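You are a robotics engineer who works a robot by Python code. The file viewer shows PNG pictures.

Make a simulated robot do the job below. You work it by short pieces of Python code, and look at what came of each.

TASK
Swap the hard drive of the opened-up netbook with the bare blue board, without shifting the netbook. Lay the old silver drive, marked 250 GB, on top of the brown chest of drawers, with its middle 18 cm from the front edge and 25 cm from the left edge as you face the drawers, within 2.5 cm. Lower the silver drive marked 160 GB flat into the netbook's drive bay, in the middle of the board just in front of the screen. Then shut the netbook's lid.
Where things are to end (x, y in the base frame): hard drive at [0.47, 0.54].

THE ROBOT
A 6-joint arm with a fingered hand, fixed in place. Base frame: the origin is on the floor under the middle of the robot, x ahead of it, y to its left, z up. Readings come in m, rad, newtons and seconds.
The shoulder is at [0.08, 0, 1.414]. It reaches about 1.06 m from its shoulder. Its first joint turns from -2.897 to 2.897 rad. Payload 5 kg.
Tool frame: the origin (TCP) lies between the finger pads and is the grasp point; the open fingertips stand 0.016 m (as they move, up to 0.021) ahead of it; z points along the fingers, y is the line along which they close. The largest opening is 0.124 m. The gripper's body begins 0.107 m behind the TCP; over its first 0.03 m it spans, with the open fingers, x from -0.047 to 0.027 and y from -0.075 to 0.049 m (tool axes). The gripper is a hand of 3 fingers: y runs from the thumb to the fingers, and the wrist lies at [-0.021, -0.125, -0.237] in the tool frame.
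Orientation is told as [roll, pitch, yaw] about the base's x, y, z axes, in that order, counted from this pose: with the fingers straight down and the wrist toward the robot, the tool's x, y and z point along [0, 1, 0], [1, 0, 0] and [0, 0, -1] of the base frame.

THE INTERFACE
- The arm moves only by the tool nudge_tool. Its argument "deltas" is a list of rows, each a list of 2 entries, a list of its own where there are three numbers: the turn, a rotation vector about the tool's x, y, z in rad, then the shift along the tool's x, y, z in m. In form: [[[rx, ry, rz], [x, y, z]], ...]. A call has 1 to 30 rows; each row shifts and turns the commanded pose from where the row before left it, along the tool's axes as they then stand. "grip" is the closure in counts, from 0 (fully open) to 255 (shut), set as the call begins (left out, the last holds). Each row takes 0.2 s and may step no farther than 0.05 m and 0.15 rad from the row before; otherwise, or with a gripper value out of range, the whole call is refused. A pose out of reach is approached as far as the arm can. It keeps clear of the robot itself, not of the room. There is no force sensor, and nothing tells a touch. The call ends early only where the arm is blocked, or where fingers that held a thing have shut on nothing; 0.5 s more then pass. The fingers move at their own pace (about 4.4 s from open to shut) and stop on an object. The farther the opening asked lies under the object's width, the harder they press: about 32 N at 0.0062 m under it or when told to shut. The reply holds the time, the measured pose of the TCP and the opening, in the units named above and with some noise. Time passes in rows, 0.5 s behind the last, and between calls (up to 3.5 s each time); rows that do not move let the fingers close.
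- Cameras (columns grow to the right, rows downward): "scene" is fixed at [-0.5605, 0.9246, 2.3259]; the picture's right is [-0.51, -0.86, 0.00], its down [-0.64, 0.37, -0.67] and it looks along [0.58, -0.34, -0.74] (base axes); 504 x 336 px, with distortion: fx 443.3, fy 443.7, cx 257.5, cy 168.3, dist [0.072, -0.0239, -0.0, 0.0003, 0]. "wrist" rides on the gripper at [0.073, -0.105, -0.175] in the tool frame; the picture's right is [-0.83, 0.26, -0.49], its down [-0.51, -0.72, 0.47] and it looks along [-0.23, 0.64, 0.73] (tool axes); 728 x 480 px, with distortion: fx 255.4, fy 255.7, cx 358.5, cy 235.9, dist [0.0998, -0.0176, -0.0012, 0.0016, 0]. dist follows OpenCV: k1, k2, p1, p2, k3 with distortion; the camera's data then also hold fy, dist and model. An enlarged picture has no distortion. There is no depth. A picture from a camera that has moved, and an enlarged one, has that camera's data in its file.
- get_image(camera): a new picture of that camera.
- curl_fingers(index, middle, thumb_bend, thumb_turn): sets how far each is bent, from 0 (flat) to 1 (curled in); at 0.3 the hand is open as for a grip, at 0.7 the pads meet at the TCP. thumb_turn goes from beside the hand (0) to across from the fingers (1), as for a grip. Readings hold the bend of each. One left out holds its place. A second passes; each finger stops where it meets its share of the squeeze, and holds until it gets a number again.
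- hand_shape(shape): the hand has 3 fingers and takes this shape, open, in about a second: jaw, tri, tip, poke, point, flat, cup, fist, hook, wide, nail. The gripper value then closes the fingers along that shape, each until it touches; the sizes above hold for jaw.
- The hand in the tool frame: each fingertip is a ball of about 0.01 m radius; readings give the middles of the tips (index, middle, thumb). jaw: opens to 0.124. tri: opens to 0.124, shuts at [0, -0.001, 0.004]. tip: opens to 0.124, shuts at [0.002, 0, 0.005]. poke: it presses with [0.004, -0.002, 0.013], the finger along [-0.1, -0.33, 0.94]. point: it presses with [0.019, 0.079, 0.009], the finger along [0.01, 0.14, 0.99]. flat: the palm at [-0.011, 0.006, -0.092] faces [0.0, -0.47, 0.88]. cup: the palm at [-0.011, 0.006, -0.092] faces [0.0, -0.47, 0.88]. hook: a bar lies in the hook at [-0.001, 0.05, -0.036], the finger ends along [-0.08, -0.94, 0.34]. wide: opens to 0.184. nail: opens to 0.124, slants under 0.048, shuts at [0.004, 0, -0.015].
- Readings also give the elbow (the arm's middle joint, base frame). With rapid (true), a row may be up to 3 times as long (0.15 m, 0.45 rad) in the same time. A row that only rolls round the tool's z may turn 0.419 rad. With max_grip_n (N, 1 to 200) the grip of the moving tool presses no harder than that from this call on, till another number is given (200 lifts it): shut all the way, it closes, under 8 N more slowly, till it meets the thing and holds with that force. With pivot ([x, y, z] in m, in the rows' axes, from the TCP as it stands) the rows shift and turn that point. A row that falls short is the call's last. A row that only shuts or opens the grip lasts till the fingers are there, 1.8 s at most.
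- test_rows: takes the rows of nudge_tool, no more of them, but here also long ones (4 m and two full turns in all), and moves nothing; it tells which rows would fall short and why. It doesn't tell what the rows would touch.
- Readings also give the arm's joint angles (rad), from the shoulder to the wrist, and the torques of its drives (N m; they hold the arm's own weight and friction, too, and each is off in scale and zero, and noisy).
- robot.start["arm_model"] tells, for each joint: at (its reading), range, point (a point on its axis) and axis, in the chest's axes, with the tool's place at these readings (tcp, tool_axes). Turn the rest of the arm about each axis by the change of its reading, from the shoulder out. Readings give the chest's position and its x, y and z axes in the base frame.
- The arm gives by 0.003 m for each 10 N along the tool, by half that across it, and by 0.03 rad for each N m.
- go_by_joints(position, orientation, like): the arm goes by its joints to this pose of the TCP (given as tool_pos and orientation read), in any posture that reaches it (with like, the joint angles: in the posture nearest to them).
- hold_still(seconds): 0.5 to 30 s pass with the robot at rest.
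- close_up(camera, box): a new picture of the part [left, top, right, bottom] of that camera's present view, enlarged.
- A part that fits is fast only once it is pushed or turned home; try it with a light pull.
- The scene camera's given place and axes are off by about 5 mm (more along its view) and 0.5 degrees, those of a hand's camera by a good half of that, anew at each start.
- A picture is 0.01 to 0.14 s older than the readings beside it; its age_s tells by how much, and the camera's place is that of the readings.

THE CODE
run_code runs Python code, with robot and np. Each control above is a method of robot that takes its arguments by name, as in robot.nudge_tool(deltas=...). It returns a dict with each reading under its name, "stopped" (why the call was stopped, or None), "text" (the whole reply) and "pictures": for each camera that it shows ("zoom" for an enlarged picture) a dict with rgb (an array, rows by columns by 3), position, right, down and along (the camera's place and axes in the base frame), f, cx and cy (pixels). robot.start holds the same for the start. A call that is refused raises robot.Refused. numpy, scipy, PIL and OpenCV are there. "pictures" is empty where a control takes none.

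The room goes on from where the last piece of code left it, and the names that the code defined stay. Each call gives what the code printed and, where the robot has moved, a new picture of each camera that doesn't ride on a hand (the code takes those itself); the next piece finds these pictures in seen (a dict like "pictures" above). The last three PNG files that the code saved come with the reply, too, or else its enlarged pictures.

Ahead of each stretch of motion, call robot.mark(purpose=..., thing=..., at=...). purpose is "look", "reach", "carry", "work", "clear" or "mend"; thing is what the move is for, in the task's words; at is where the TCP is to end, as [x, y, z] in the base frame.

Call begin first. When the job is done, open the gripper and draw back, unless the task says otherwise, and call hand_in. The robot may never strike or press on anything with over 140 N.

Request:
begin()

```text
The code runs in /workdir/runs/start0.
time_s: 0.0
tool_pos: [0.7367, -0.1044, 1.2106]
orientation: [0.0, 0.0, 0.0]
opening: 0.1235
shape: jaw
bend: [0.3, 0.3, 0.3, 0.97]
fingertips: [[0.0092, 0.0716, 0.0041], [-0.0156, 0.0717, 0.005], [0.0001, -0.0723, 0.0023]]
joint angles: [0.232, 0.799, 0.0, 1.808, 0.152, -1.969, -0.127]
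joint torques: [0.01, 27.48, -0.82, 6.16, 0.19, 1.56, 0.07]
elbow: [0.3957, -0.0766, 1.1558]
chest position: [-0.0, 0.0008, 1.414]
chest axes: [[1.0, 0.0004, 0.0], [-0.0004, 1.0, 0.0], [0.0, 0.0, 1.0]]
at 0 s; pictures: scene
```

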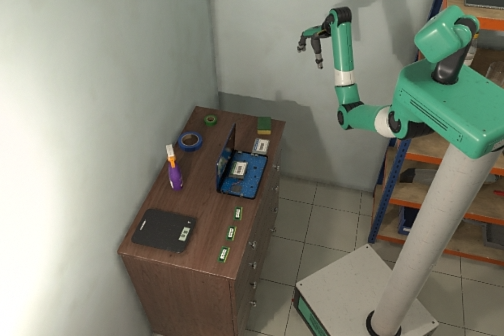

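```python
import numpy as np, cv2
from PIL import Image
print({k:v for k,v in robot.start.items() if k!='pictures'})
for k,v in robot.start['pictures'].items():
    print(k,{a:b for a,b in v.items() if a!='rgb'})
def save(p,name):
    Image.fromarray(p['rgb']).save(name)
z1=robot.close_up(camera='scene',box=[110,90,310,290])['pictures']['zoom']; save(z1,'z1.png')
z2=robot.close_up(camera='scene',box=[205,120,289,204])['pictures']['zoom']; save(z2,'z2.png')
w0=robot.get_image(camera='wrist')['pictures']['wrist']; save(w0,'w0.png')
print({a:b for a,b in z2.items() if a!='rgb'}, z2['rgb'].shape)
print({a:b for a,b in w0.items() if a!='rgb'})
```

```text
{'stopped': None, 'text': 'time_s: 0.0\ntool_pos: [0.7367, -0.1044, 1.2106]\norientation: [0.0, 0.0, 0.0]\nopening: 0.1235\nshape: jaw\nbend: [0.3, 0.3, 0.3, 0.97]\nfingertips: [[0.0092, 0.0716, 0.0041], [-0.0156, 0.0717, 0.005], [0.0001, -0.0723, 0.0023]]\njoint angles: [0.232, 0.799, 0.0, 1.808, 0.152, -1.969, -0.127]\njoint torques: [0.01, 27.48, -0.82, 6.16, 0.19, 1.56, 0.07]\nelbow: [0.3957, -0.0766, 1.1558]\nchest position: [-0.0, 0.0008, 1.414]\nchest axes: [[1.0, 0.0004, 0.0], [-0.0004, 1.0, 0.0], [0.0, 0.0, 1.0]]', 'time_s': 0.0, 'tool_pos': [0.7367, -0.1044, 1.2106], 'orientation': [0.0, 0.0, 0.0], 'opening': 0.1235, 'shape': 'jaw', 'bend': [0.3, 0.3, 0.3, 0.97], 'fingertips': [[0.0092, 0.0716, 0.0041], [-0.0156, 0.0717, 0.005], [0.0001, -0.0723, 0.0023]], 'joint angles': [0.232, 0.799, 0.0, 1.808, 0.152, -1.969, -0.127], 'joint torques': [0.01, 27.48, -0.82, 6.16, 0.19, 1.56, 0.07], 'elbow': [0.3957, -0.0766, 1.1558], 'chest position': [-0.0, 0.0008, 1.414], 'chest axes': [[1.0, 0.0004, 0.0], [-0.0004, 1.0, 0.0], [0.0, 0.0, 1.0]], 'arm_model': {'at': [0.2323, 0.79849, 0.0, 1.80764, 0.15115, -1.96925, -0.12793], 'range':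 [[-2.86234, 2.86234], [-1.15192, 2.16421], [0.0, 0.0], [0.03491, 2.56563], [-2.86234, 2.86234], [-2.00713, 0.95993], [-3.00197, 3.00197]], 'point': [[0.0799, 0.0, 0.1069], [0.08, 0.0, 0.0002], [0.1667, -0.0205, -0.0867], [0.3961, -0.0748, -0.261], [0.4878, -0.0965, -0.1799], [0.612, -0.1259, 0.0353], [0.6542, -0.1259, -0.0206]], 'axis': [[0.0, 0.0, -1.0], [-0.2303, -0.9731, 0.0], [0.0, 0.0, 0.0], [-0.2303, -0.9731, 0.0], [0.4965, -0.1175, 0.86], [-0.1017, -0.9918, -0.0768], [0.6019, 0.0001, -0.7986]], 'slides': [False, False, False, False, False, False, False], 'tcp': [0.7369, -0.1045, -0.2022], 'tool_axes': [[-0.0002, 1.0, 0.0], [1.0, 0.0002, 0.0001], [0.0001, 0.0, -1.0]]}}
scene {'position': array([-0.5605,  0.9246,  2.3259]), 'right': array([-0.506 , -0.8625,  0.    ]), 'down': array([-0.6389,  0.3748, -0.6718]), 'along': array([ 0.5794, -0.3399, -0.7408]), 'f': 443.3, 'cx': 257.5, 'cy': 168.3, 'fy': 443.7, 'dist': array([ 0.072 , -0.0239, -0.    ,  0.0003,  0.    ]), 'model': 'radial', 'age_s': 0.099}
wrist {'position': array([ 0.6315, -0.03  ,  1.3868]), 'right': array([ 0.2608, -0.83  ,  0.4931]), 'down': array([-0.7216, -0.5069, -0.4716]), 'along': array([ 0.6413, -0.2329, -0.7311]), 'f': 255.4, 'cx': 358.5, 'cy': 235.9, 'fy': 255.7, 'dist': array([ 0.0998, -0.0176, -0.0012,  0.0016,  0.    ]), 'model': 'radial', 'age_s': 0.112}
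{'position': array([-0.5605,  0.9246,  2.3259]), 'right': array([-0.506 , -0.8625,  0.    ]), 'down': array([-0.6389,  0.3748, -0.6718]), 'along': array([ 0.5794, -0.3399, -0.7408]), 'f': 1752.8, 'cx': 293.4, 'cy': 190.7, 'age_s': 0.099} (332, 504, 3)
{'position': array([ 0.6315, -0.03  ,  1.3868]), 'right': array([ 0.2608, -0.83  ,  0.4931]), 'down': array([-0.7216, -0.5069, -0.4716]), 'along': array([ 0.6413, -0.2329, -0.7311]), 'f': 255.4, 'cx': 358.5, 'cy': 235.9, 'fy': 255.7, 'dist': array([ 0.0998, -0.0176, -0.0012,  0.0016,  0.    ]), 'model': 'radial', 'age_s': 0.112}
at 0 s; pictures: z1.png, z2.png, w0.png
```

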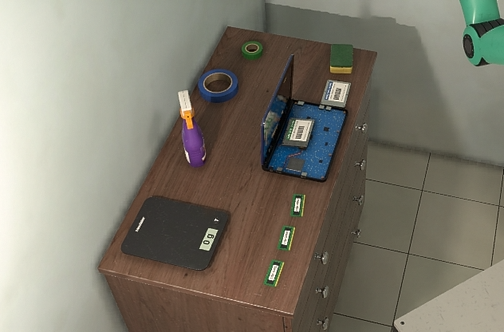

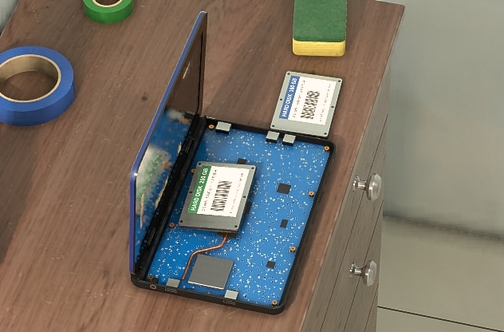

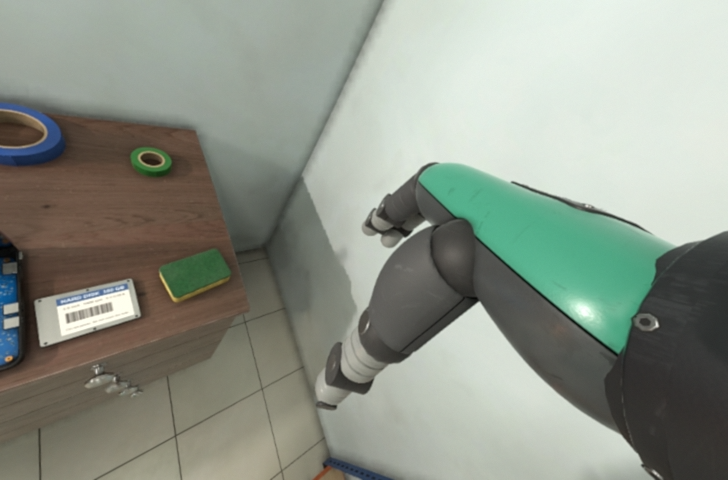

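```python
def ray(p,uv):
    u,v=uv
    if 'dist' in p and p.get('dist') is not None:
        K=np.array([[p['f'],0,p['cx']],[0,p.get('fy',p['f']),p['cy']],[0,0,1]])
        x,y=cv2.undistortPointsIter(np.array([[[u,v]]],float),K,np.array(p['dist'],float),None,None,(3,100,1e-9))[0,0]
    else:
        x,y=(u-p['cx'])/p['f'],(v-p['cy'])/p['f']
    d=x*np.array(p['right'])+y*np.array(p['down'])+np.array(p['along'])
    return np.array(p['position']),d/np.linalg.norm(d)
def onz(p,uv,z):
    o,d=ray(p,uv); return o+d*(z-o[2])/d[2]
def tri(obs):
    A=np.zeros((3,3));b=np.zeros(3);rs=[]
    for p,uv in obs:
        o,d=ray(p,uv);M=np.eye(3)-np.outer(d,d);A+=M;b+=M@o;rs.append((o,M))
    X=np.linalg.solve(A,b)
    return X,[round(float(np.linalg.norm(M@(X-o))),4) for o,M in rs]
def proj(p,X):
    X=np.atleast_2d(X)-np.array(p['position'])
    c=np.stack([X@np.array(p['right']),X@np.array(p['down']),X@np.array(p['along'])],1)
    if 'dist' in p and p.get('dist') is not None:
        K=np.array([[p['f'],0,p['cx']],[0,p.get('fy',p['f']),p['cy']],[0,0,1]])
        return cv2.projectPoints(c,np.zeros(3),np.zeros(3),K,np.array(p['dist'],float))[0][:,0]
    return np.stack([c[:,0]/c[:,2]*p['f']+p['cx'],c[:,1]/c[:,2]*p['f']+p['cy']],1)
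def zoom(cam,box): return robot.close_up(camera=cam,box=box)['pictures']['zoom']
def save(p,name,s=1):
    im=Image.fromarray(p['rgb'])
    if s!=1: im=im.resize((im.width*s,im.height*s),Image.BICUBIC)
    im.save(name)
np.set_printoptions(precision=4,suppress=True)
sa=zoom('scene',[225,108,309,164]); save(sa,'sa.png',2)
sb=zoom('scene',[200,148,284,204]); save(sb,'sb.png',2)
wa=zoom('wrist',[0,215,260,387]); save(wa,'wa.png',2)
for p in (sa,sb,wa): print({a:b for a,b in p.items() if a!='rgb'},p['rgb'].shape)
```

```text
{'position': array([-0.5605,  0.9246,  2.3259]), 'right': array([-0.506 , -0.8625,  0.    ]), 'down': array([-0.6389,  0.3748, -0.6718]), 'along': array([ 0.5794, -0.3399, -0.7408]), 'f': 2630.5, 'cx': 195.7, 'cy': 357.0, 'age_s': 0.099} (332, 504, 3)
{'position': array([-0.5605,  0.9246,  2.3259]), 'right': array([-0.506 , -0.8625,  0.    ]), 'down': array([-0.6389,  0.3748, -0.6718]), 'along': array([ 0.5794, -0.3399, -0.7408]), 'f': 2630.5, 'cx': 343.8, 'cy': 120.1, 'age_s': 0.099} (332, 504, 3)
{'position': array([ 0.6315, -0.03  ,  1.3868]), 'right': array([ 0.2608, -0.83  ,  0.4931]), 'down': array([-0.7216, -0.5069, -0.4716]), 'along': array([ 0.6413, -0.2329, -0.7311]), 'f': 737.8, 'cx': 967.8, 'cy': 59.1, 'age_s': 0.112} (479, 728, 3)
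at 0 s; pictures: sa.png, sb.png, wa.png
```

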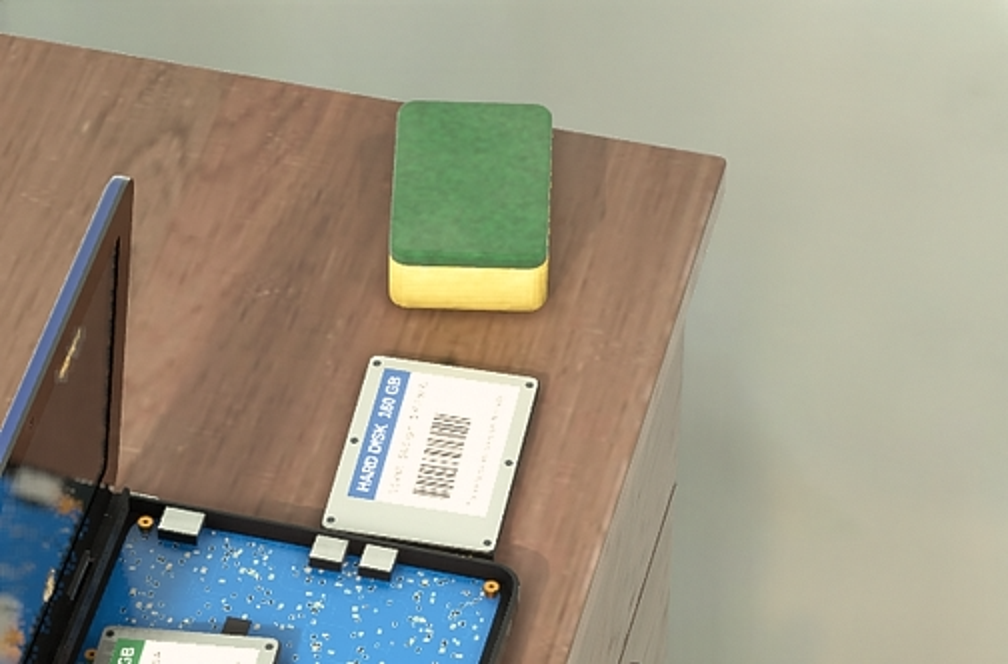

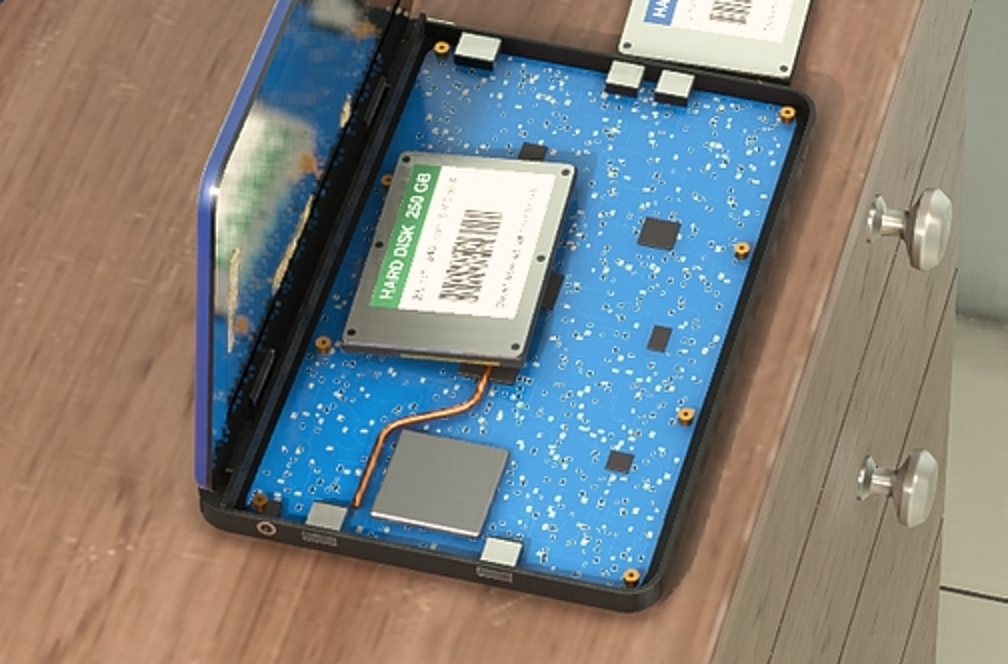

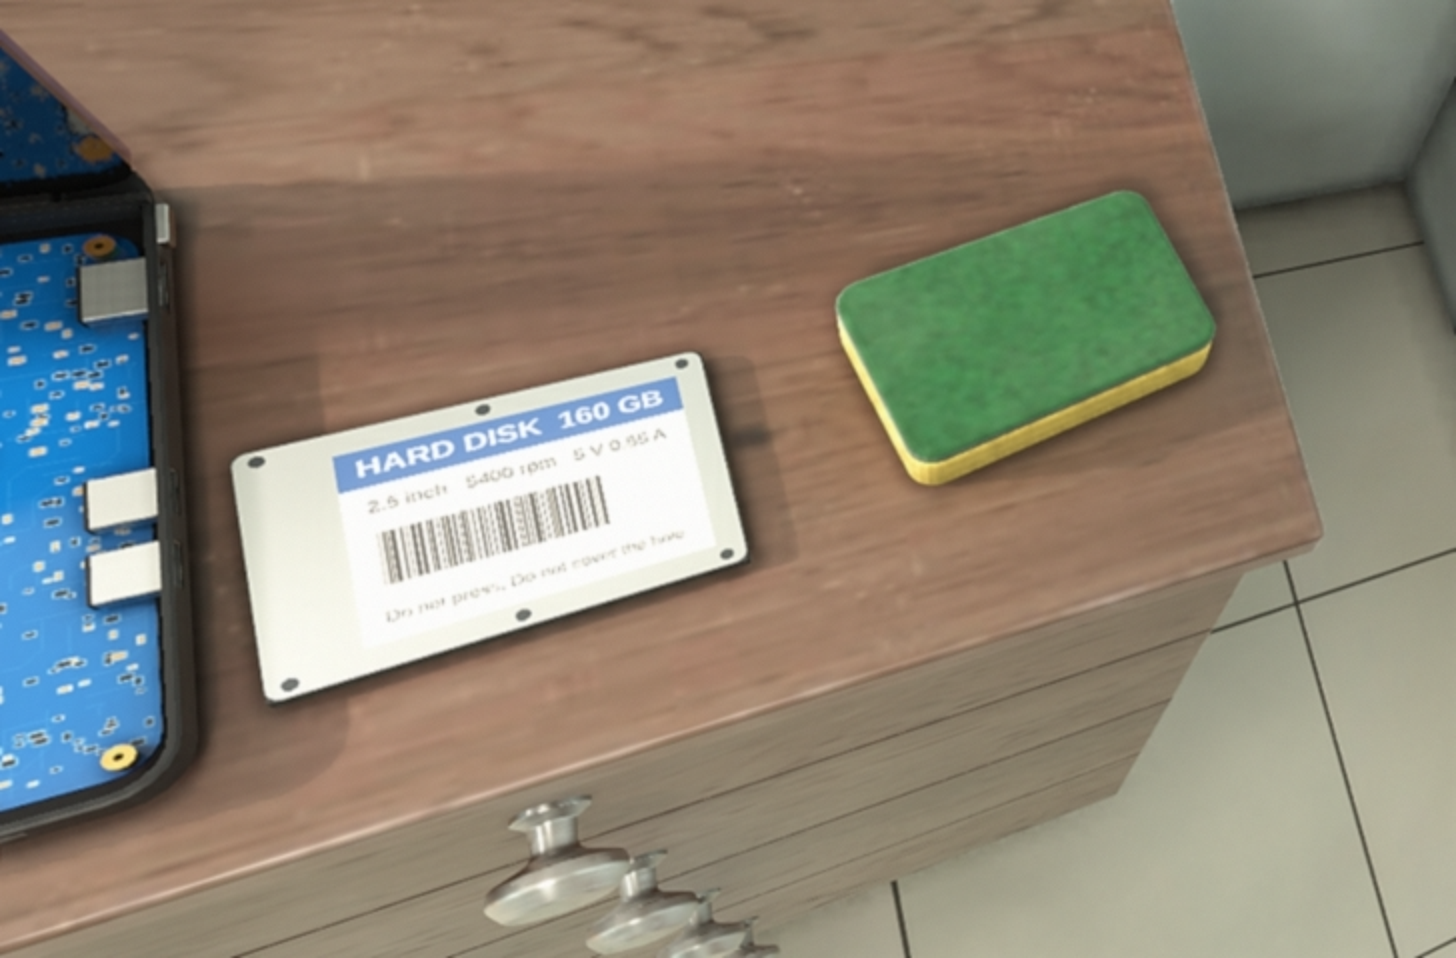

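```python
def h(u,v,s=2): return ((u+0.5)/s-0.5,(v+0.5)/s-0.5)
pairs={'BL':((330,520),(256,462)),'BM':((354,440),(483,409)),'BR':((377,363),(681,363)),'FR':((529,385),(727,554)),'FM':((509,463),(523,614)),'FL':((486,543),(290,684)),
'so_FR':((491,587),(118,756)),'so_BR':((146,522),(99,245)),'corner':((725,158),(1321,533))}
T={}
for k,(a,b) in pairs.items():
    T[k],e=tri([(sa,h(*a)),(wa,h(*b))]); print(k,T[k],e)
print(np.linalg.norm(T['BL']-T['BR']),np.linalg.norm(T['FL']-T['FR']),np.linalg.norm(T['BL']-T['FL']),np.linalg.norm(T['BR']-T['FR']))
sc=zoom('scene',[110,190,260,290]); save(sc,'sc.png',2)
sd=zoom('scene',[190,115,310,205]); save(sd,'sd.png',2)
se=zoom('scene',[222,155,258,183]); save(se,'se.png',2)
```

```text
BL [0.7041 0.207  0.8343] [0.004, 0.004]
BM [0.7369 0.177  0.8355] [0.0041, 0.0041]
BR [0.7694 0.1472 0.8366] [0.0043, 0.0043]
FR [0.727  0.1009 0.8378] [0.0038, 0.0038]
FM [0.6943 0.1307 0.8368] [0.0034, 0.0034]
FL [0.6619 0.1607 0.8354] [0.0035, 0.0035]
so_FR [0.6366 0.1743 0.8408] [0.003, 0.003]
so_BR [0.7357 0.2726 0.8387] [0.0041, 0.0041]
corner [ 0.8039 -0.0427  0.8366] [0.0034, 0.0034]
0.08855480209335868 0.08835811906953576 0.0626488602184312 0.06275563541189211
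at 0 s; pictures: sc.png, sd.png, se.png
```

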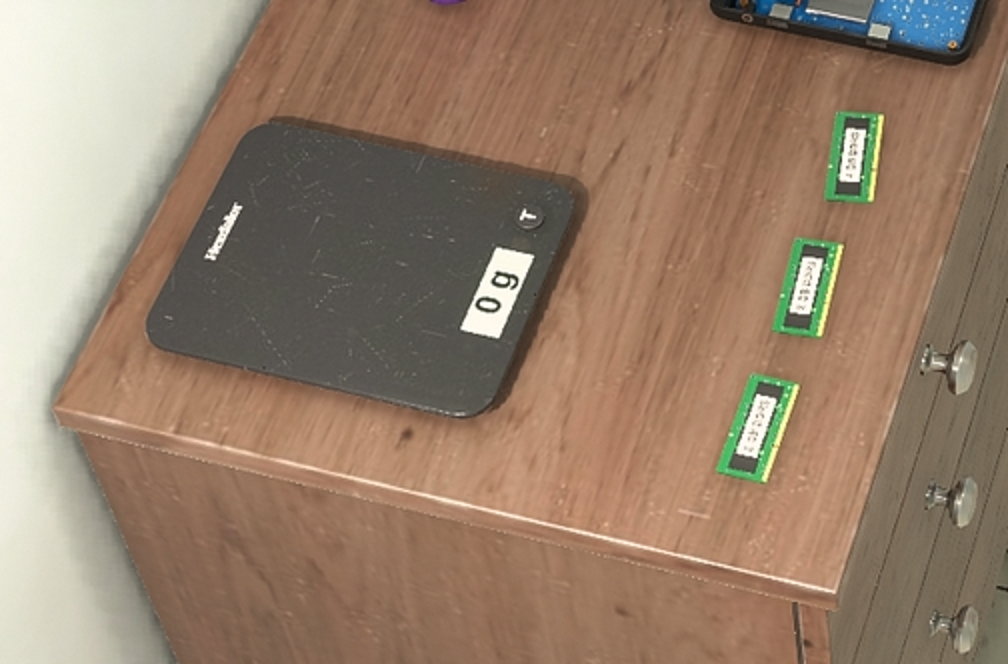

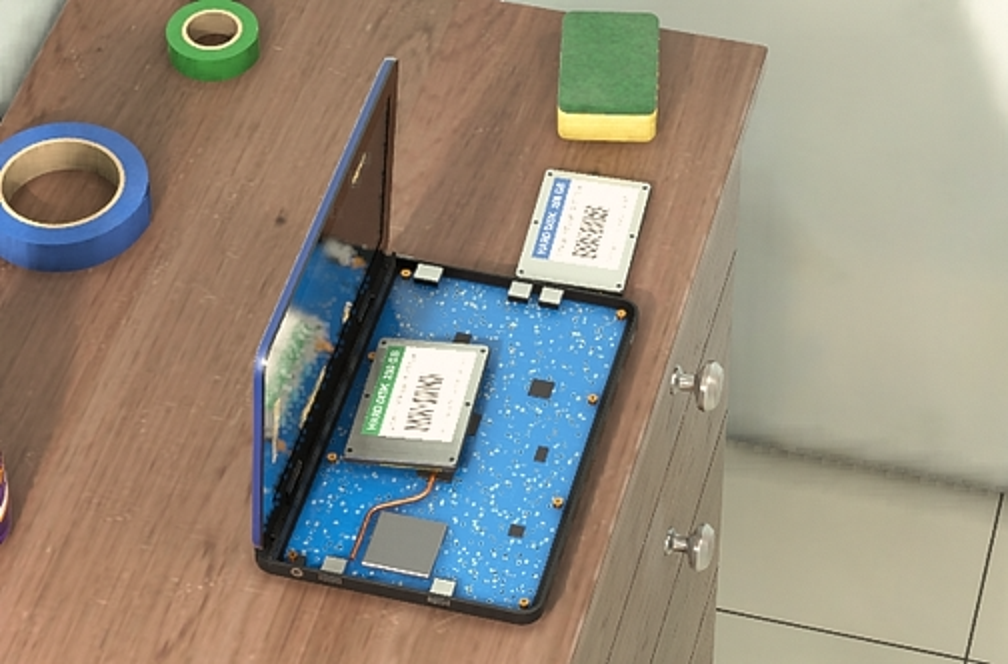

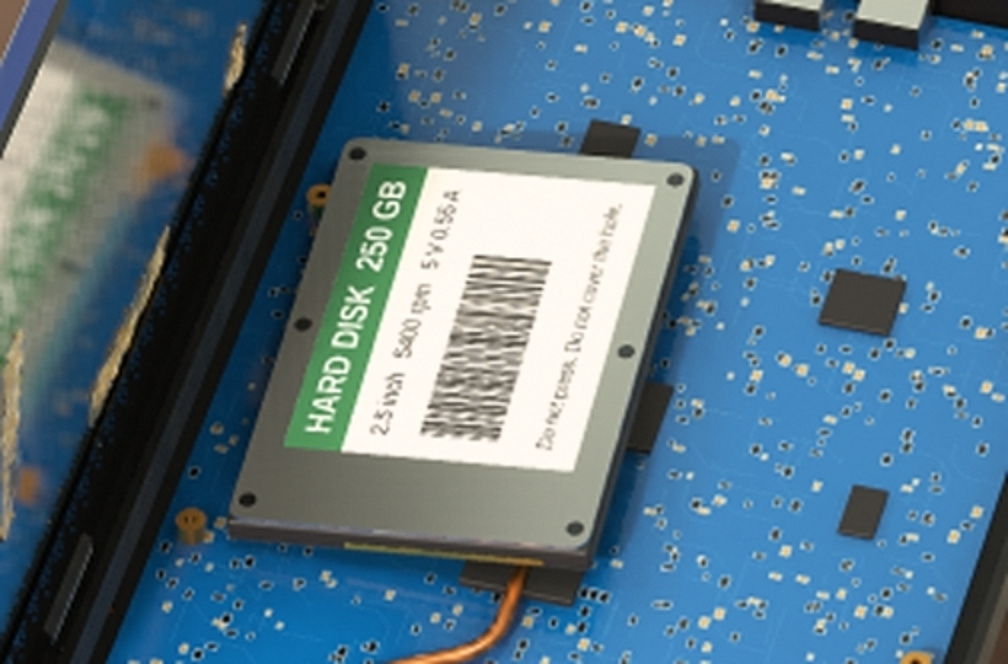

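```python
for z in (0.82,0.83,0.84):
    FLc=onz(sc,h(836,592),z); BLc=onz(sc,h(54,407),z); FRc=onz(sa,h(725,158),z)
    u=(FRc-FLc); L=np.linalg.norm(u); u/=L; v=np.array([-u[1],u[0],0])
    print(z,FLc,BLc,FRc,L,np.linalg.norm(BLc-FLc),np.degrees(np.arctan2(u[1],u[0])),(BLc-FLc)@u, 'target',FLc+0.25*u+0.18*v)
old={'BL':(247,499),'BM':(303,324),'BR':(357,153),'FR':(675,179),'FM':(626,351),'FL':(574,528)}
for z in (0.84,0.85,0.86):
    O={k:onz(se,h(*a),z) for k,a in old.items()}
    print(z,np.mean(list(O.values()),0),[np.linalg.norm(O[a]-O[b]) for a,b in (('BL','BR'),('FL','FR'),('BL','FL'),('BR','FR'),('BL','FR'),('BR','FL'))], np.degrees(np.arctan2(*(O['BR']-O['BL'])[1::-1])),np.degrees(np.arctan2(*(O['BL']-O['FL'])[1::-1])))
for z in (0.82,0.83,0.84,0.85):
  for p,i in ((sa,0),(wa,1)):
    O={k:onz(p,h(*pairs[k][i]),z) for k in old}
    print(z,i,np.mean(list(O.values()),0),np.array([np.linalg.norm(O[a]-O[b]) for a,b in (('BL','BR'),('FL','FR'),('BL','FL'),('BR','FR'),('BL','FR'),('BR','FL'))]), np.degrees(np.arctan2(*(O['BR']-O['BL'])[1::-1])),np.degrees(np.arctan2(*(O['BL']-O['FL'])[1::-1])))
```

```text
0.82 [0.1794 0.5872 0.82  ] [0.5174 0.9265 0.82  ] [ 0.8222 -0.0516  0.82  ] 0.9061962273406882 0.4789022686203702 -44.82058618817489 0.0005292411126873855 target [0.4836 0.5386 0.82  ]
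0.83 [0.1745 0.5894 0.83  ] [0.5102 0.9265 0.83  ] [ 0.813  -0.0451  0.83  ] 0.9001785885377084 0.47572209551046674 -44.820586188174886 0.000525726662108443 target [0.4787 0.5409 0.83  ]
0.84 [0.1696 0.5917 0.84  ] [0.503  0.9265 0.84  ] [ 0.8038 -0.0386  0.84  ] 0.8941609497347293 0.4725419224005631 -44.82058618817489 0.00052221221152943 target [0.4738 0.5431 0.84  ]
0.84 [0.6408 0.3204 0.84  ] [np.float64(0.0907244450397074), np.float64(0.09107853532256599), np.float64(0.0620337286508855), np.float64(0.06206044771369288), np.float64(0.11407486658204127), np.float64(0.10589006854754478)] -41.50128189738849 52.913299851651594
0.85 [0.6327 0.3245 0.85  ] [np.float64(0.09011387605767811), np.float64(0.09046558333843127), np.float64(0.06161624612412817), np.float64(0.061642785369566896), np.float64(0.11330715094450129), np.float64(0.10517743601138799)] -41.50128189738853 52.913299851651395
0.86 [0.6246 0.3286 0.86  ] [np.float64(0.08950330707564905), np.float64(0.08985263135429655), np.float64(0.061198763597370656), np.float64(0.06122512302544078), np.float64(0.11253943530696156), np.float64(0.10446480347523097)] -41.50128189738853 52.91329985165159
0.82 0 [0.7332 0.1474 0.82  ] [0.0921 0.092  0.0635 0.0636 0.1119 0.1118] -42.0608212217449 47.98330235707587
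0.82 1 [0.715  0.1564 0.82  ] [0.0904 0.0905 0.0633 0.0637 0.1105 0.1106] -42.12039731970515 47.626826243775824
0.83 0 [0.7246 0.1525 0.83  ] [0.0915 0.0913 0.0631 0.0632 0.1111 0.1111] -42.06082122174483 47.983302357075935
0.83 1 [0.7135 0.1531 0.83  ] [0.0888 0.0889 0.0622 0.0626 0.1085 0.1087] -42.12039731970518 47.62682624377579
0.84 0 [0.716  0.1577 0.84  ] [0.0909 0.0907 0.0627 0.0628 0.1104 0.1103] -42.06082122174481 47.983302357076
0.84 1 [0.7121 0.1498 0.84  ] [0.0872 0.0873 0.0611 0.0615 0.1066 0.1067] -42.120397319705134 47.62682624377578
0.85 0 [0.7075 0.1628 0.85  ] [0.0903 0.0901 0.0622 0.0624 0.1096 0.1096] -42.060821221744796 47.983302357075836
0.85 1 [0.7106 0.1465 0.85  ] [0.0856 0.0857 0.06   0.0604 0.1046 0.1048] -42.12039731970517 47.62682624377577
at 0 s; pictures: none, as the robot has not moved
```

```python
from scipy.spatial.transform import Rotation as Rot
from scipy.optimize import least_squares
a_,b_=0.0912/2,0.063/2
model={'BL':(-a_,b_,0),'BM':(0,b_,0),'BR':(a_,b_,0),'FR':(a_,-b_,0),'FM':(0,-b_,0),'FL':(-a_,-b_,0)}
def fit(obs,x0):
    def f(x):
        R=Rot.from_euler('ZYX',x[3:6]).as_matrix();r=[]
        for p,d in obs:
            for k,uv in d.items(): r+=list(proj(p,x[:3]+R@np.array(model[k]))[0]-np.array(uv))
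        return r
    s=least_squares(f,x0); return s.x[:3],np.degrees(s.x[3:]),np.abs(s.fun).max()
print(fit([(se,{k:h(*v) for k,v in old.items()})],[0.63,0.32,0.85,-0.78,0,0]))
print(fit([(sa,{k:h(*pairs[k][0]) for k in old})],[0.72,0.15,0.84,-0.78,0,0]))
print(fit([(wa,{k:h(*pairs[k][1]) for k in old})],[0.72,0.15,0.84,-0.78,0,0]))
so={'BR':(442,48),'FR':(788,114),'F2':(741,248),'F3':(686,414),'FL':(632,576),'BL':(260,500),'B3':(323,343),'B2':(387,180)}
S={k:onz(sb,h(*v),0.84) for k,v in so.items()}
for k in S: print(k,S[k])
print(np.degrees(np.arctan2(*(S['FR']-S['FL'])[1::-1])),np.degrees(np.arctan2(*(S['BR']-S['BL'])[1::-1])),np.degrees(np.arctan2(*(S['BL']-S['FL'])[1::-1])))
s1=zoom('scene',[226,168,250,184]); save(s1,'s1.png',2)
s2=zoom('scene',[230,156,254,172]); save(s2,'s2.png',2)
s3=zoom('scene',[208,170,256,202]); save(s3,'s3.png',2)
```

```text
(array([0.6337, 0.324 , 0.8491]), array([-41.365 ,   0.5952,  -4.956 ]), np.float64(0.24414014477804358))
(array([0.7189, 0.156 , 0.837 ]), array([-42.0752,   0.1222,   0.0643]), np.float64(0.397631691843884))
(array([0.7154, 0.1573, 0.8174]), array([-42.6937,  -1.3382,   1.9286]), np.float64(0.4704665141100577))
BR [0.7393 0.2746 0.84  ]
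FR [0.6395 0.1755 0.84  ]
F2 [0.5882 0.2274 0.84  ]
F3 [0.5274 0.2873 0.84  ]
FL [0.4712 0.3428 0.84  ]
BL [0.5705 0.4422 0.84  ]
B3 [0.6263 0.387  0.84  ]
B2 [0.6876 0.3269 0.84  ]
-44.83352296651612 -44.8076851731246 45.01436942740621
at 0 s; pictures: s1.png, s2.png, s3.png
```

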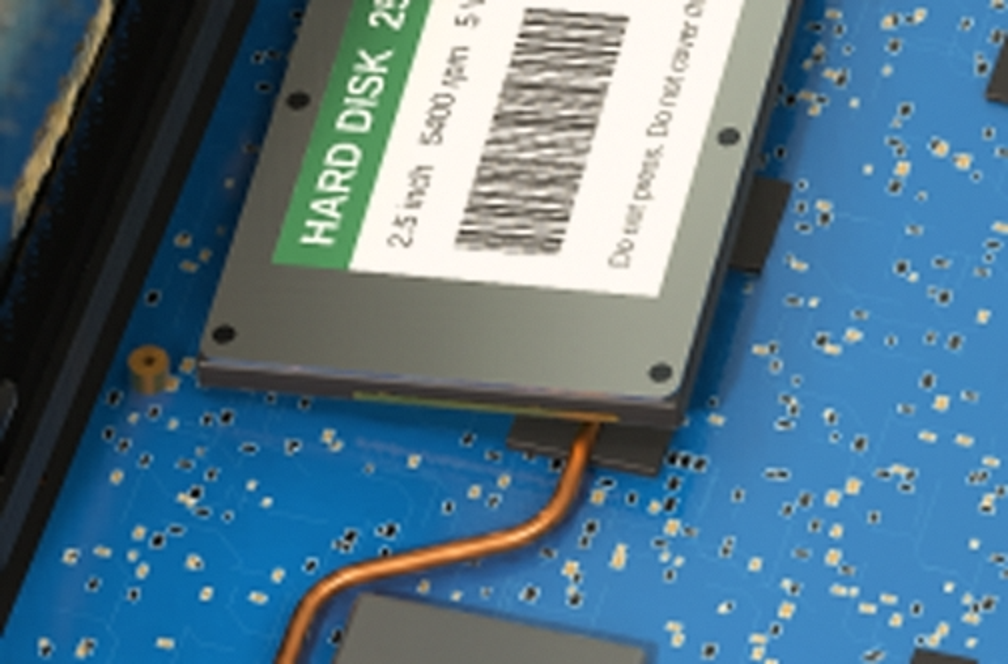

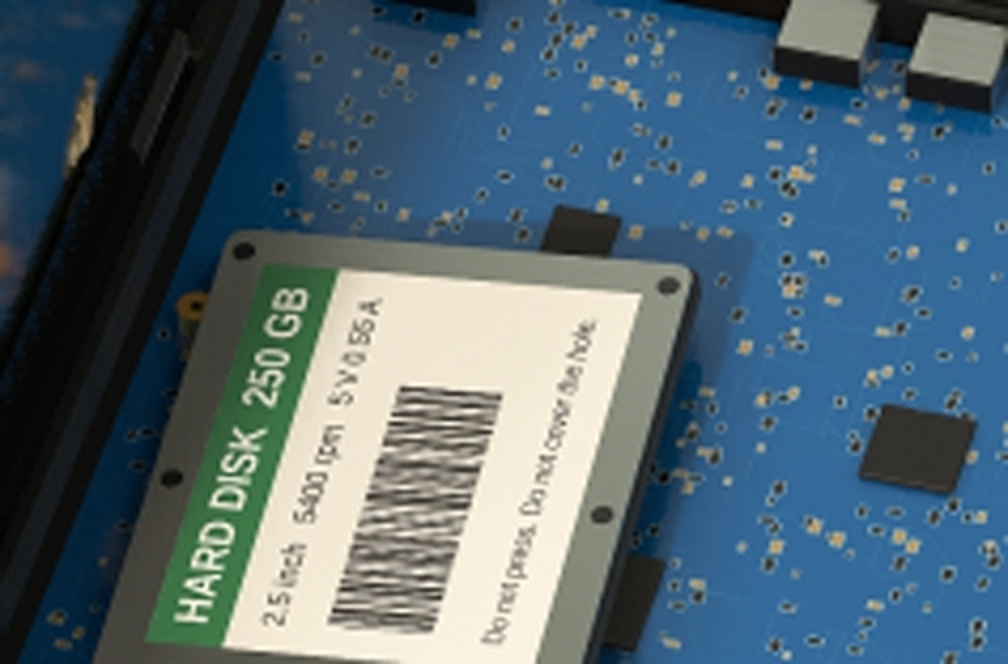

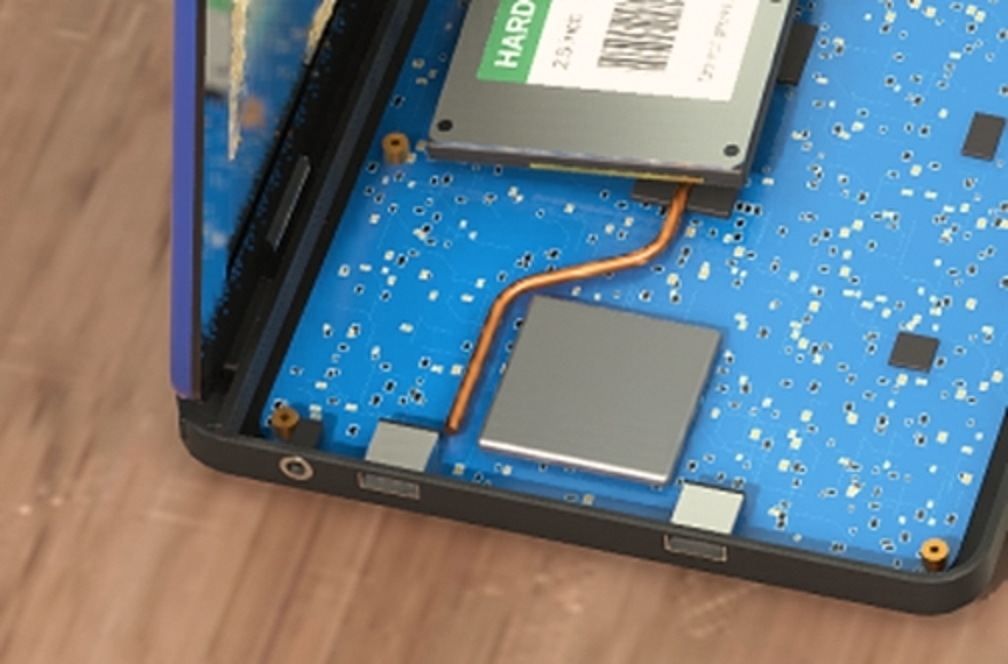

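```python
h1=zoom('scene',[280,15,364,71]); save(h1,'h1.png',2)
h2=zoom('wrist',[335,150,515,270]); save(h2,'h2.png',1)
h3=zoom('wrist',[260,300,440,420]); save(h3,'h3.png',1)
ang=np.radians(-44.82); U=np.array([np.cos(ang),np.sin(ang),0]); V=np.array([-U[1],U[0],0]); Z=np.array([0,0,1.])
C0=np.mean([S[k] for k in ('BR','FR','FL','BL')],0); C0[2]=0
def loc(X,C=None):
    X=np.array(X)-(C0 if C is None else C); return np.array([X@U,X@V,X@Z]).T
def onu(p,uv,u):
    o,d=ray(p,uv); return o+d*(u-(o-C0)@U)/(d@U)
print(C0)
print('case FL top',loc(onz(s3,h(960,585),0.84)), 'left wall top', loc(onz(s3,h(600,505),0.84)), 'front wall',loc(onz(sb,h(735,350),0.84)))
for uu in (0.125,0.13):
    print('lid TL',loc(onu(sd,h(265,362),-uu)),'lid BL inner',loc(onu(sd,h(265,547),-uu)),'BL outer',loc(onu(sd,h(253,545),-uu)),'TR',loc(onu(sd,h(398,59),uu)),'BR',loc(onu(sd,h(389,252),uu)))
```

```text
[0.6051 0.3088 0.    ]
case FL top [-0.1261 -0.0773  0.84  ] left wall top [-0.1243  0.0002  0.84  ] front wall [-0.005 -0.08   0.84 ]
lid TL [-0.125   0.0734  1.0122] lid BL inner [-0.125   0.0847  0.8501] BL outer [-0.125   0.0921  0.8498] TR [0.125  0.0708 1.0164] BR [0.125  0.083  0.8502]
lid TL [-0.13    0.0713  1.018 ] lid BL inner [-0.13    0.0826  0.8566] BL outer [-0.13    0.09    0.8562] TR [0.13   0.0724 1.0116] BR [0.13   0.0847 0.8448]
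at 0 s; pictures: h1.png, h2.png, h3.png
```

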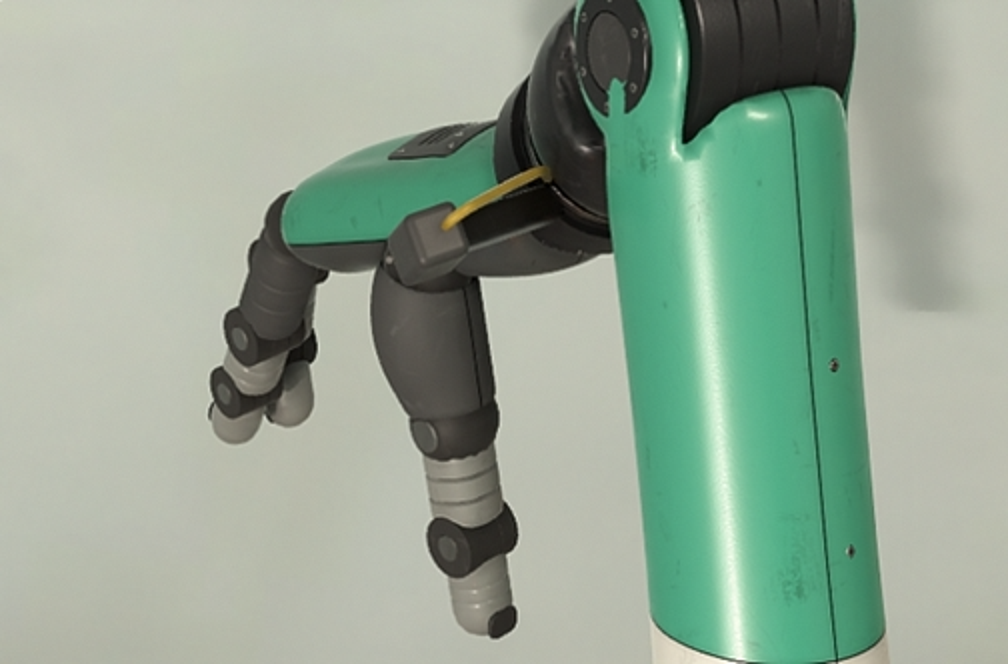

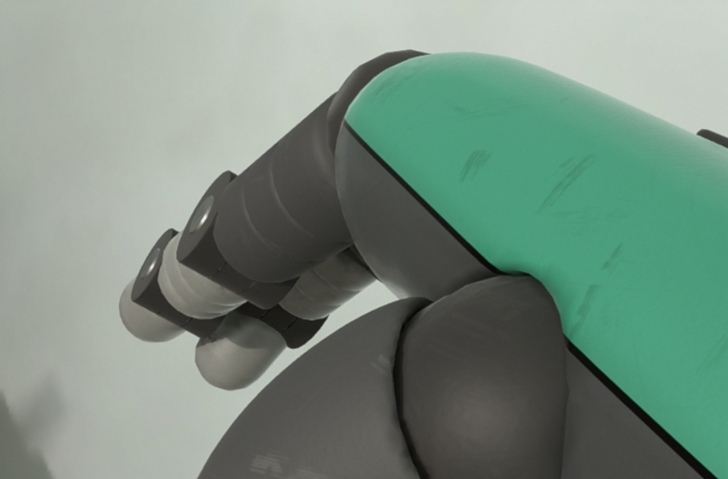

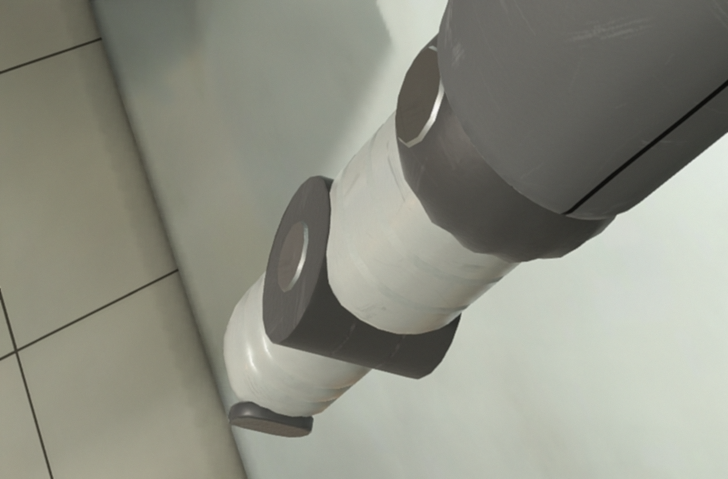

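```python
R0=np.array([[0,1,0],[1,0,0],[0,0,-1.]]).T
def Rof(o): return Rot.from_euler('xyz',o).as_matrix()@R0
def W(u,v,z): return C0+u*U+v*V+z*Z
def Rl(yaw_deg,lean_deg=0,pitch_deg=0):
    # yaw about z; lean: top of hand toward tool -x ; pitch: about tool x
    R=Rot.from_euler('z',yaw_deg,degrees=True).as_matrix()@R0
    return R@Rot.from_euler('y',lean_deg,degrees=True).as_matrix()@Rot.from_euler('x',pitch_deg,degrees=True).as_matrix()
cmd={'p':np.array(robot.start['tool_pos']),'R':R0.copy()}
def rows_from(poses,p=None,R=None):
    p=cmd['p'] if p is None else p; R=cmd['R'] if R is None else R; rows=[]
    for q,Q in poses:
        rows.append([Rot.from_matrix(R.T@Q).as_rotvec().tolist(),(R.T@(q-p)).tolist()]); p,R=q,Q
    return rows
print(loc(Rl(-44.82,10)@np.array([0,0,-1.]),np.zeros(3)))
r=robot.test_rows(deltas=rows_from([(W(0.01,0.02,0.95),Rl(-42,6)),(W(0.01,0.03,0.86),Rl(-42,6)),(W(-0.259,0.069,0.845),Rl(-45,8)),(W(0.2,0.0,0.845),Rl(-42,3))]))
print(r['text'])
def rect(p,z,ur,vr,res=0.001,C=None):
    us=np.arange(ur[0],ur[1],res); vs=np.arange(vr[1],vr[0],-res)
    uu,vv=np.meshgrid(us,vs); X=(C0 if C is None else C)+uu[...,None]*U+vv[...,None]*V+z*Z
    m=proj(p,X.reshape(-1,3)).reshape(uu.shape+(2,)).astype(np.float32)
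    return cv2.remap(p['rgb'],m[...,0],m[...,1],cv2.INTER_CUBIC)
def grid(im,ur,vr,res,step):
    im=im.copy()
    for a in np.arange(np.ceil(ur[0]/step)*step,ur[1],step):
        x=int(round((a-ur[0])/res)); cv2.line(im,(x,0),(x,8),(255,0,0),1); cv2.putText(im,'%d'%round(a*1000),(x-10,20),0,0.35,(255,0,0),1)
        for b in np.arange(np.ceil(vr[0]/step)*step,vr[1],step):
            y=int(round((vr[1]-b)/res)); cv2.drawMarker(im,(x,y),(255,0,0),0,5,1)
    for b in np.arange(np.ceil(vr[0]/step)*step,vr[1],step):
        y=int(round((vr[1]-b)/res)); cv2.putText(im,'%d'%round(b*1000),(2,y+4),0,0.35,(255,0,0),1)
    return im
def top(p,z,ur,vr,res,step,name): Image.fromarray(grid(rect(p,z,ur,vr,res),ur,vr,res,step)).save(name)
top(z1,0.828,(-0.55,0.45),(-0.15,0.42),0.001,0.05,'t1.png')
top(wa,0.832,(0.1,0.42),(-0.13,0.12),0.0004,0.02,'t2.png')
```

```text
[-0.     -0.1736  0.9848]
every row is in reach
fingertips at the last pose, as now bent (base frame): [[0.806, 0.127, 0.842], [0.79, 0.108, 0.84], [0.694, 0.216, 0.844]]
at 0 s; pictures: scene, t1.png, t2.png
```

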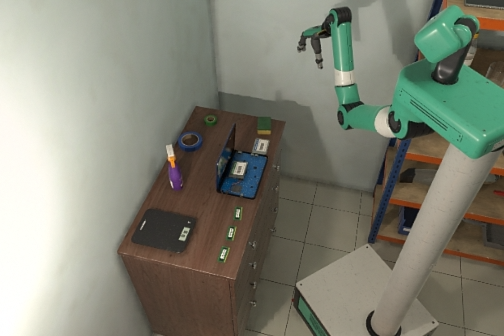

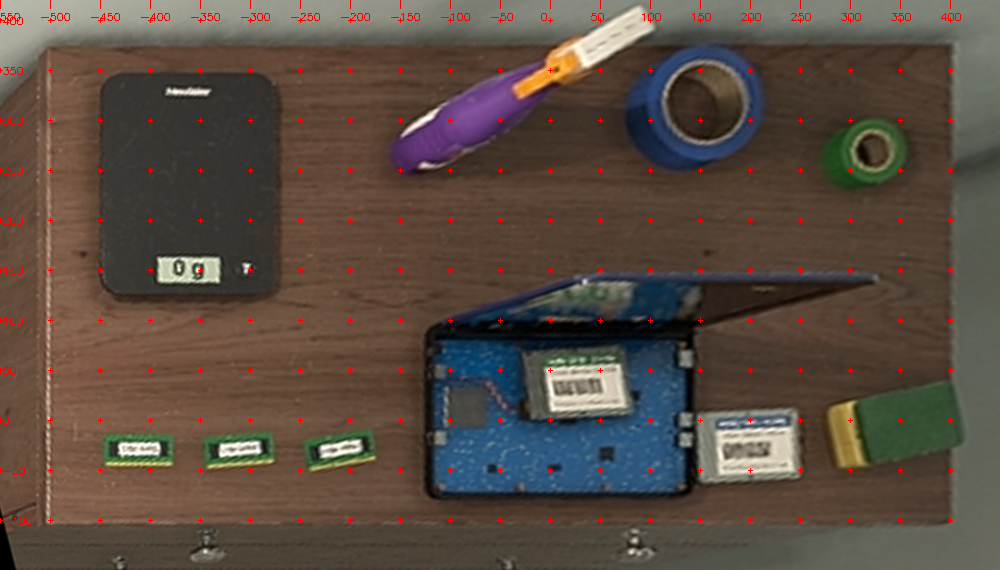

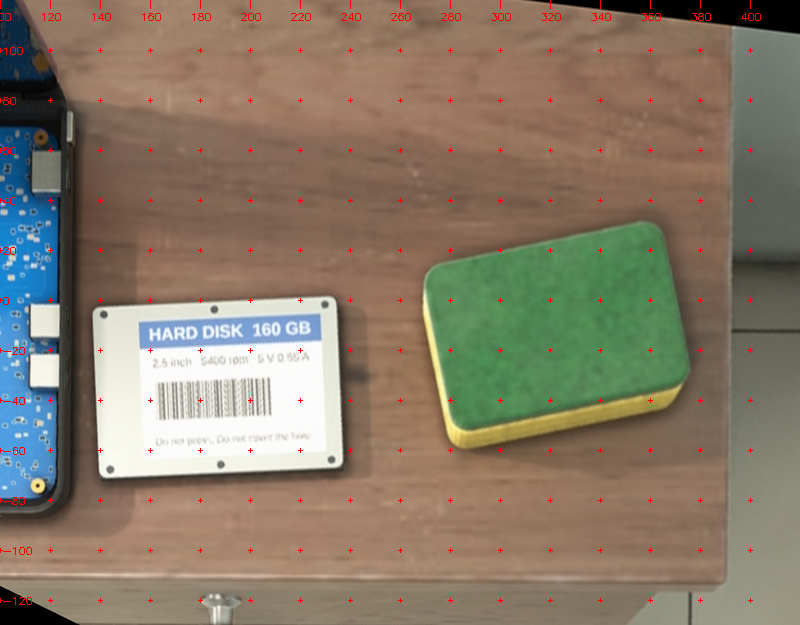

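```python
from scipy.interpolate import PchipInterpolator
def path(wps,vmax=0.04,wmax=0.12,p0=None,R_0=None,nmin=2):
    p0=cmd['p'] if p0 is None else p0; R_0=cmd['R'] if R_0 is None else R_0
    P=np.array([p0]+[w[0] for w in wps]); Rs=[R_0]+[w[1] for w in wps]
    rv=np.array([Rot.from_matrix(R_0.T@R).as_rotvec() for R in Rs])
    vm=[w[2] if len(w)>2 else vmax for w in wps]
    d=np.maximum(np.linalg.norm(np.diff(P,axis=0),axis=1)/vm,np.linalg.norm(np.diff(rv,axis=0),axis=1)/wmax)+1e-6
    s=np.r_[0,np.cumsum(d)]; f=PchipInterpolator(s,np.c_[P,rv])
    n=max(nmin,int(np.ceil(s[-1]))+2)
    w=np.minimum(1,np.minimum(np.arange(n)+1,n-np.arange(n))/3.); t=np.cumsum(w)/w.sum()*s[-1]
    return [(x[:3],R_0@Rot.from_rotvec(x[3:]).as_matrix()) for x in f(t)]
log=[]
def show(r):
    Rm=Rof(r['orientation']); p=np.array(r['tool_pos'])
    print('t',r['time_s'],'stopped',r['stopped'],'loc',loc(p),'err mm',(loc(p)-loc(cmd['p']))*1000,'rot err',Rot.from_matrix(cmd['R'].T@Rm).as_rotvec(),'open',r['opening'],r['bend'])
    print(' tips tool',r['fingertips'],'\n tips loc',loc(p+np.array(r['fingertips'])@Rm.T).round(4).tolist(),'\n q',r['joint angles'],'tau',r['joint torques'])
def run(poses,**kw):
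    r=robot.nudge_tool(deltas=rows_from(poses),**kw)
    cmd['p'],cmd['R']=poses[-1]; log.append(r); show(r)
    if r['stopped']: print(r['text'])
    return r
def go(wps,vmax=0.04,wmax=0.12,nmin=2,**kw): return run(path(wps,vmax,wmax,nmin=nmin),**kw)
robot.mark(purpose='reach',thing='old silver drive, 250 GB',at=W(0.01,0.03,0.855).tolist())
r=go([(W(0.14,-0.05,1.02),Rl(-40,5))])
print(r['text'], r['pictures'].keys())
w1=robot.get_image(camera='wrist')['pictures']['wrist']; save(w1,'w1.png',2)
```

```text
t 2.8 stopped None loc [ 0.1403 -0.0513  1.0209] err mm [ 0.3306 -1.2819  0.9   ] rot err [ 0.0008 -0.0033  0.0019] open 0.1235 [0.3, 0.3, 0.3, 0.97]
 tips tool [[0.0092, 0.0716, 0.0041], [-0.0156, 0.0717, 0.005], [0.0001, -0.0723, 0.0023]] 
 tips loc [[0.2109, -0.0359, 1.0175], [0.213, -0.0605, 1.0145], [0.0682, -0.0569, 1.0187]] 
 q [-0.443, 0.429, 0.0, 1.833, -0.569, -1.843, 0.897] tau [-0.42, 22.79, -0.52, 8.35, -0.82, 1.25, 0.03]
time_s: 2.8
tool_pos: [0.6685, 0.1735, 1.0209]
orientation: [0.084, 0.001, -0.7]
opening: 0.1235
shape: jaw
bend: [0.3, 0.3, 0.3, 0.97]
fingertips: [[0.0092, 0.0716, 0.0041], [-0.0156, 0.0717, 0.005], [0.0001, -0.0723, 0.0023]]
joint angles: [-0.443, 0.429, 0.0, 1.833, -0.569, -1.843, 0.897]
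joint torques: [-0.42, 22.79, -0.52, 8.35, -0.82, 1.25, 0.03]
elbow: [0.2666, 0.0874, 1.0531]
joints allow a turn about the tool's z of: [0.349, -2.443]
chest position: [0.0001, 0.0008, 1.414]
chest axes: [[1.0, 0.0004, -0.0001], [-0.0004, 1.0, 0.0], [0.0001, 0.0, 1.0]] dict_keys([])
at 3 s; pictures: scene, w1.png
```

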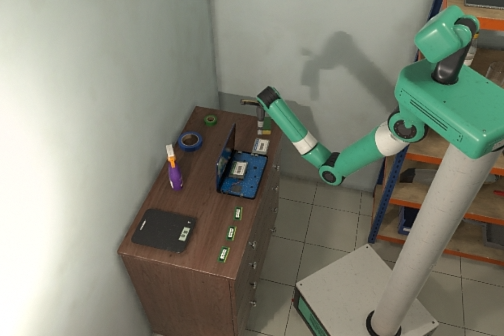

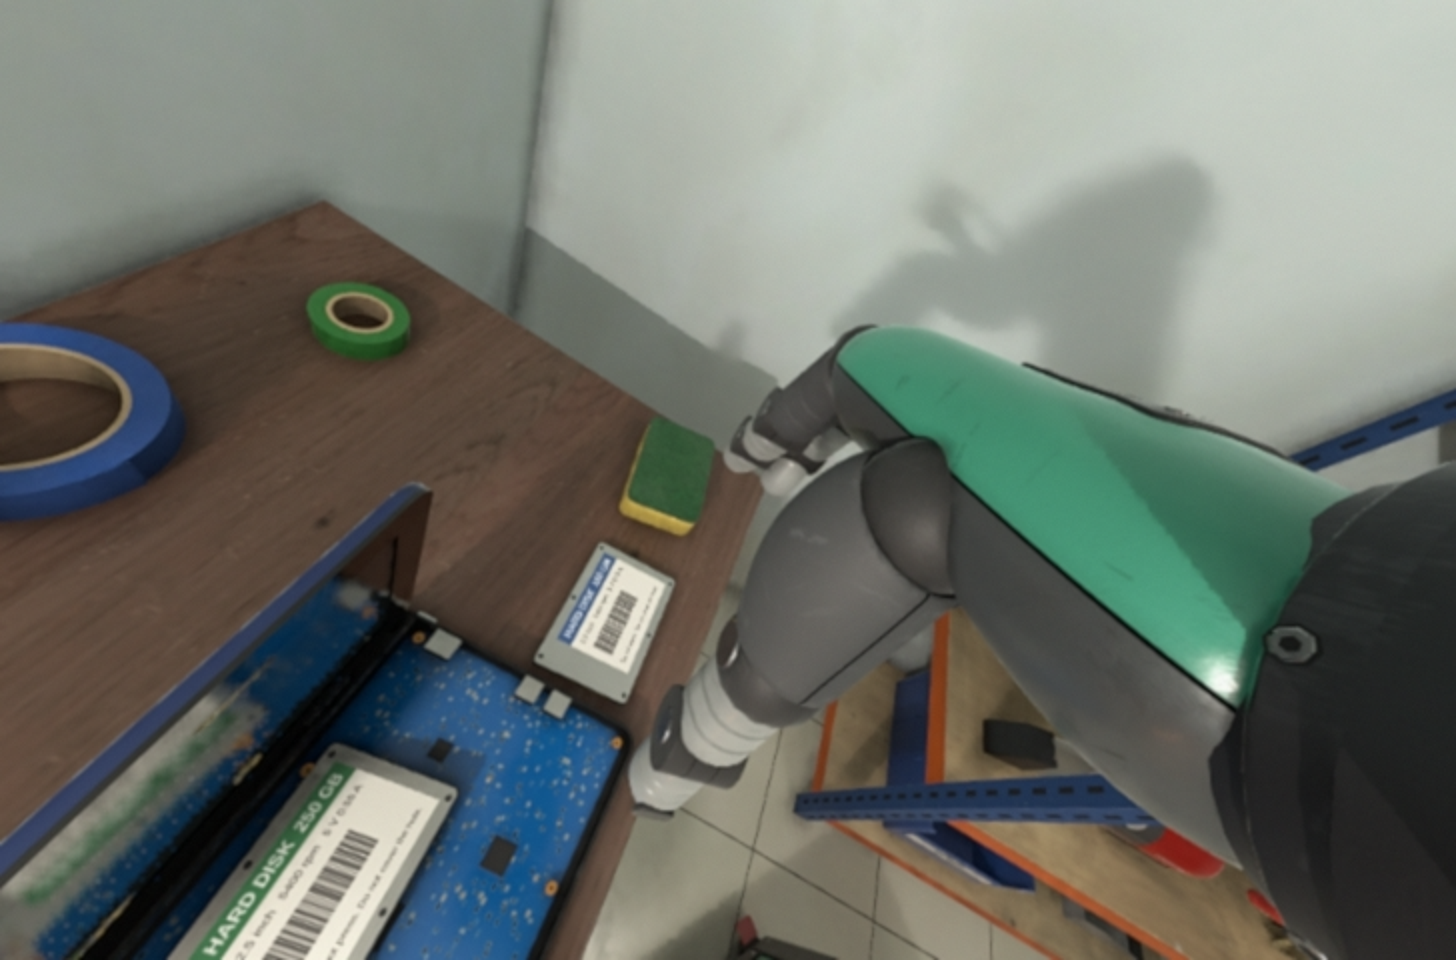

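```python
r1=r
w1a=zoom('wrist',[175,235,415,393]); save(w1a,'w1a.png',2)
w1b=zoom('wrist',[80,322,320,480]); save(w1b,'w1b.png',2)
sh1=zoom('scene',[225,82,297,130]); save(sh1,'sh1.png',2)
```

```text
at 3 s; pictures: w1a.png, w1b.png, sh1.png
```

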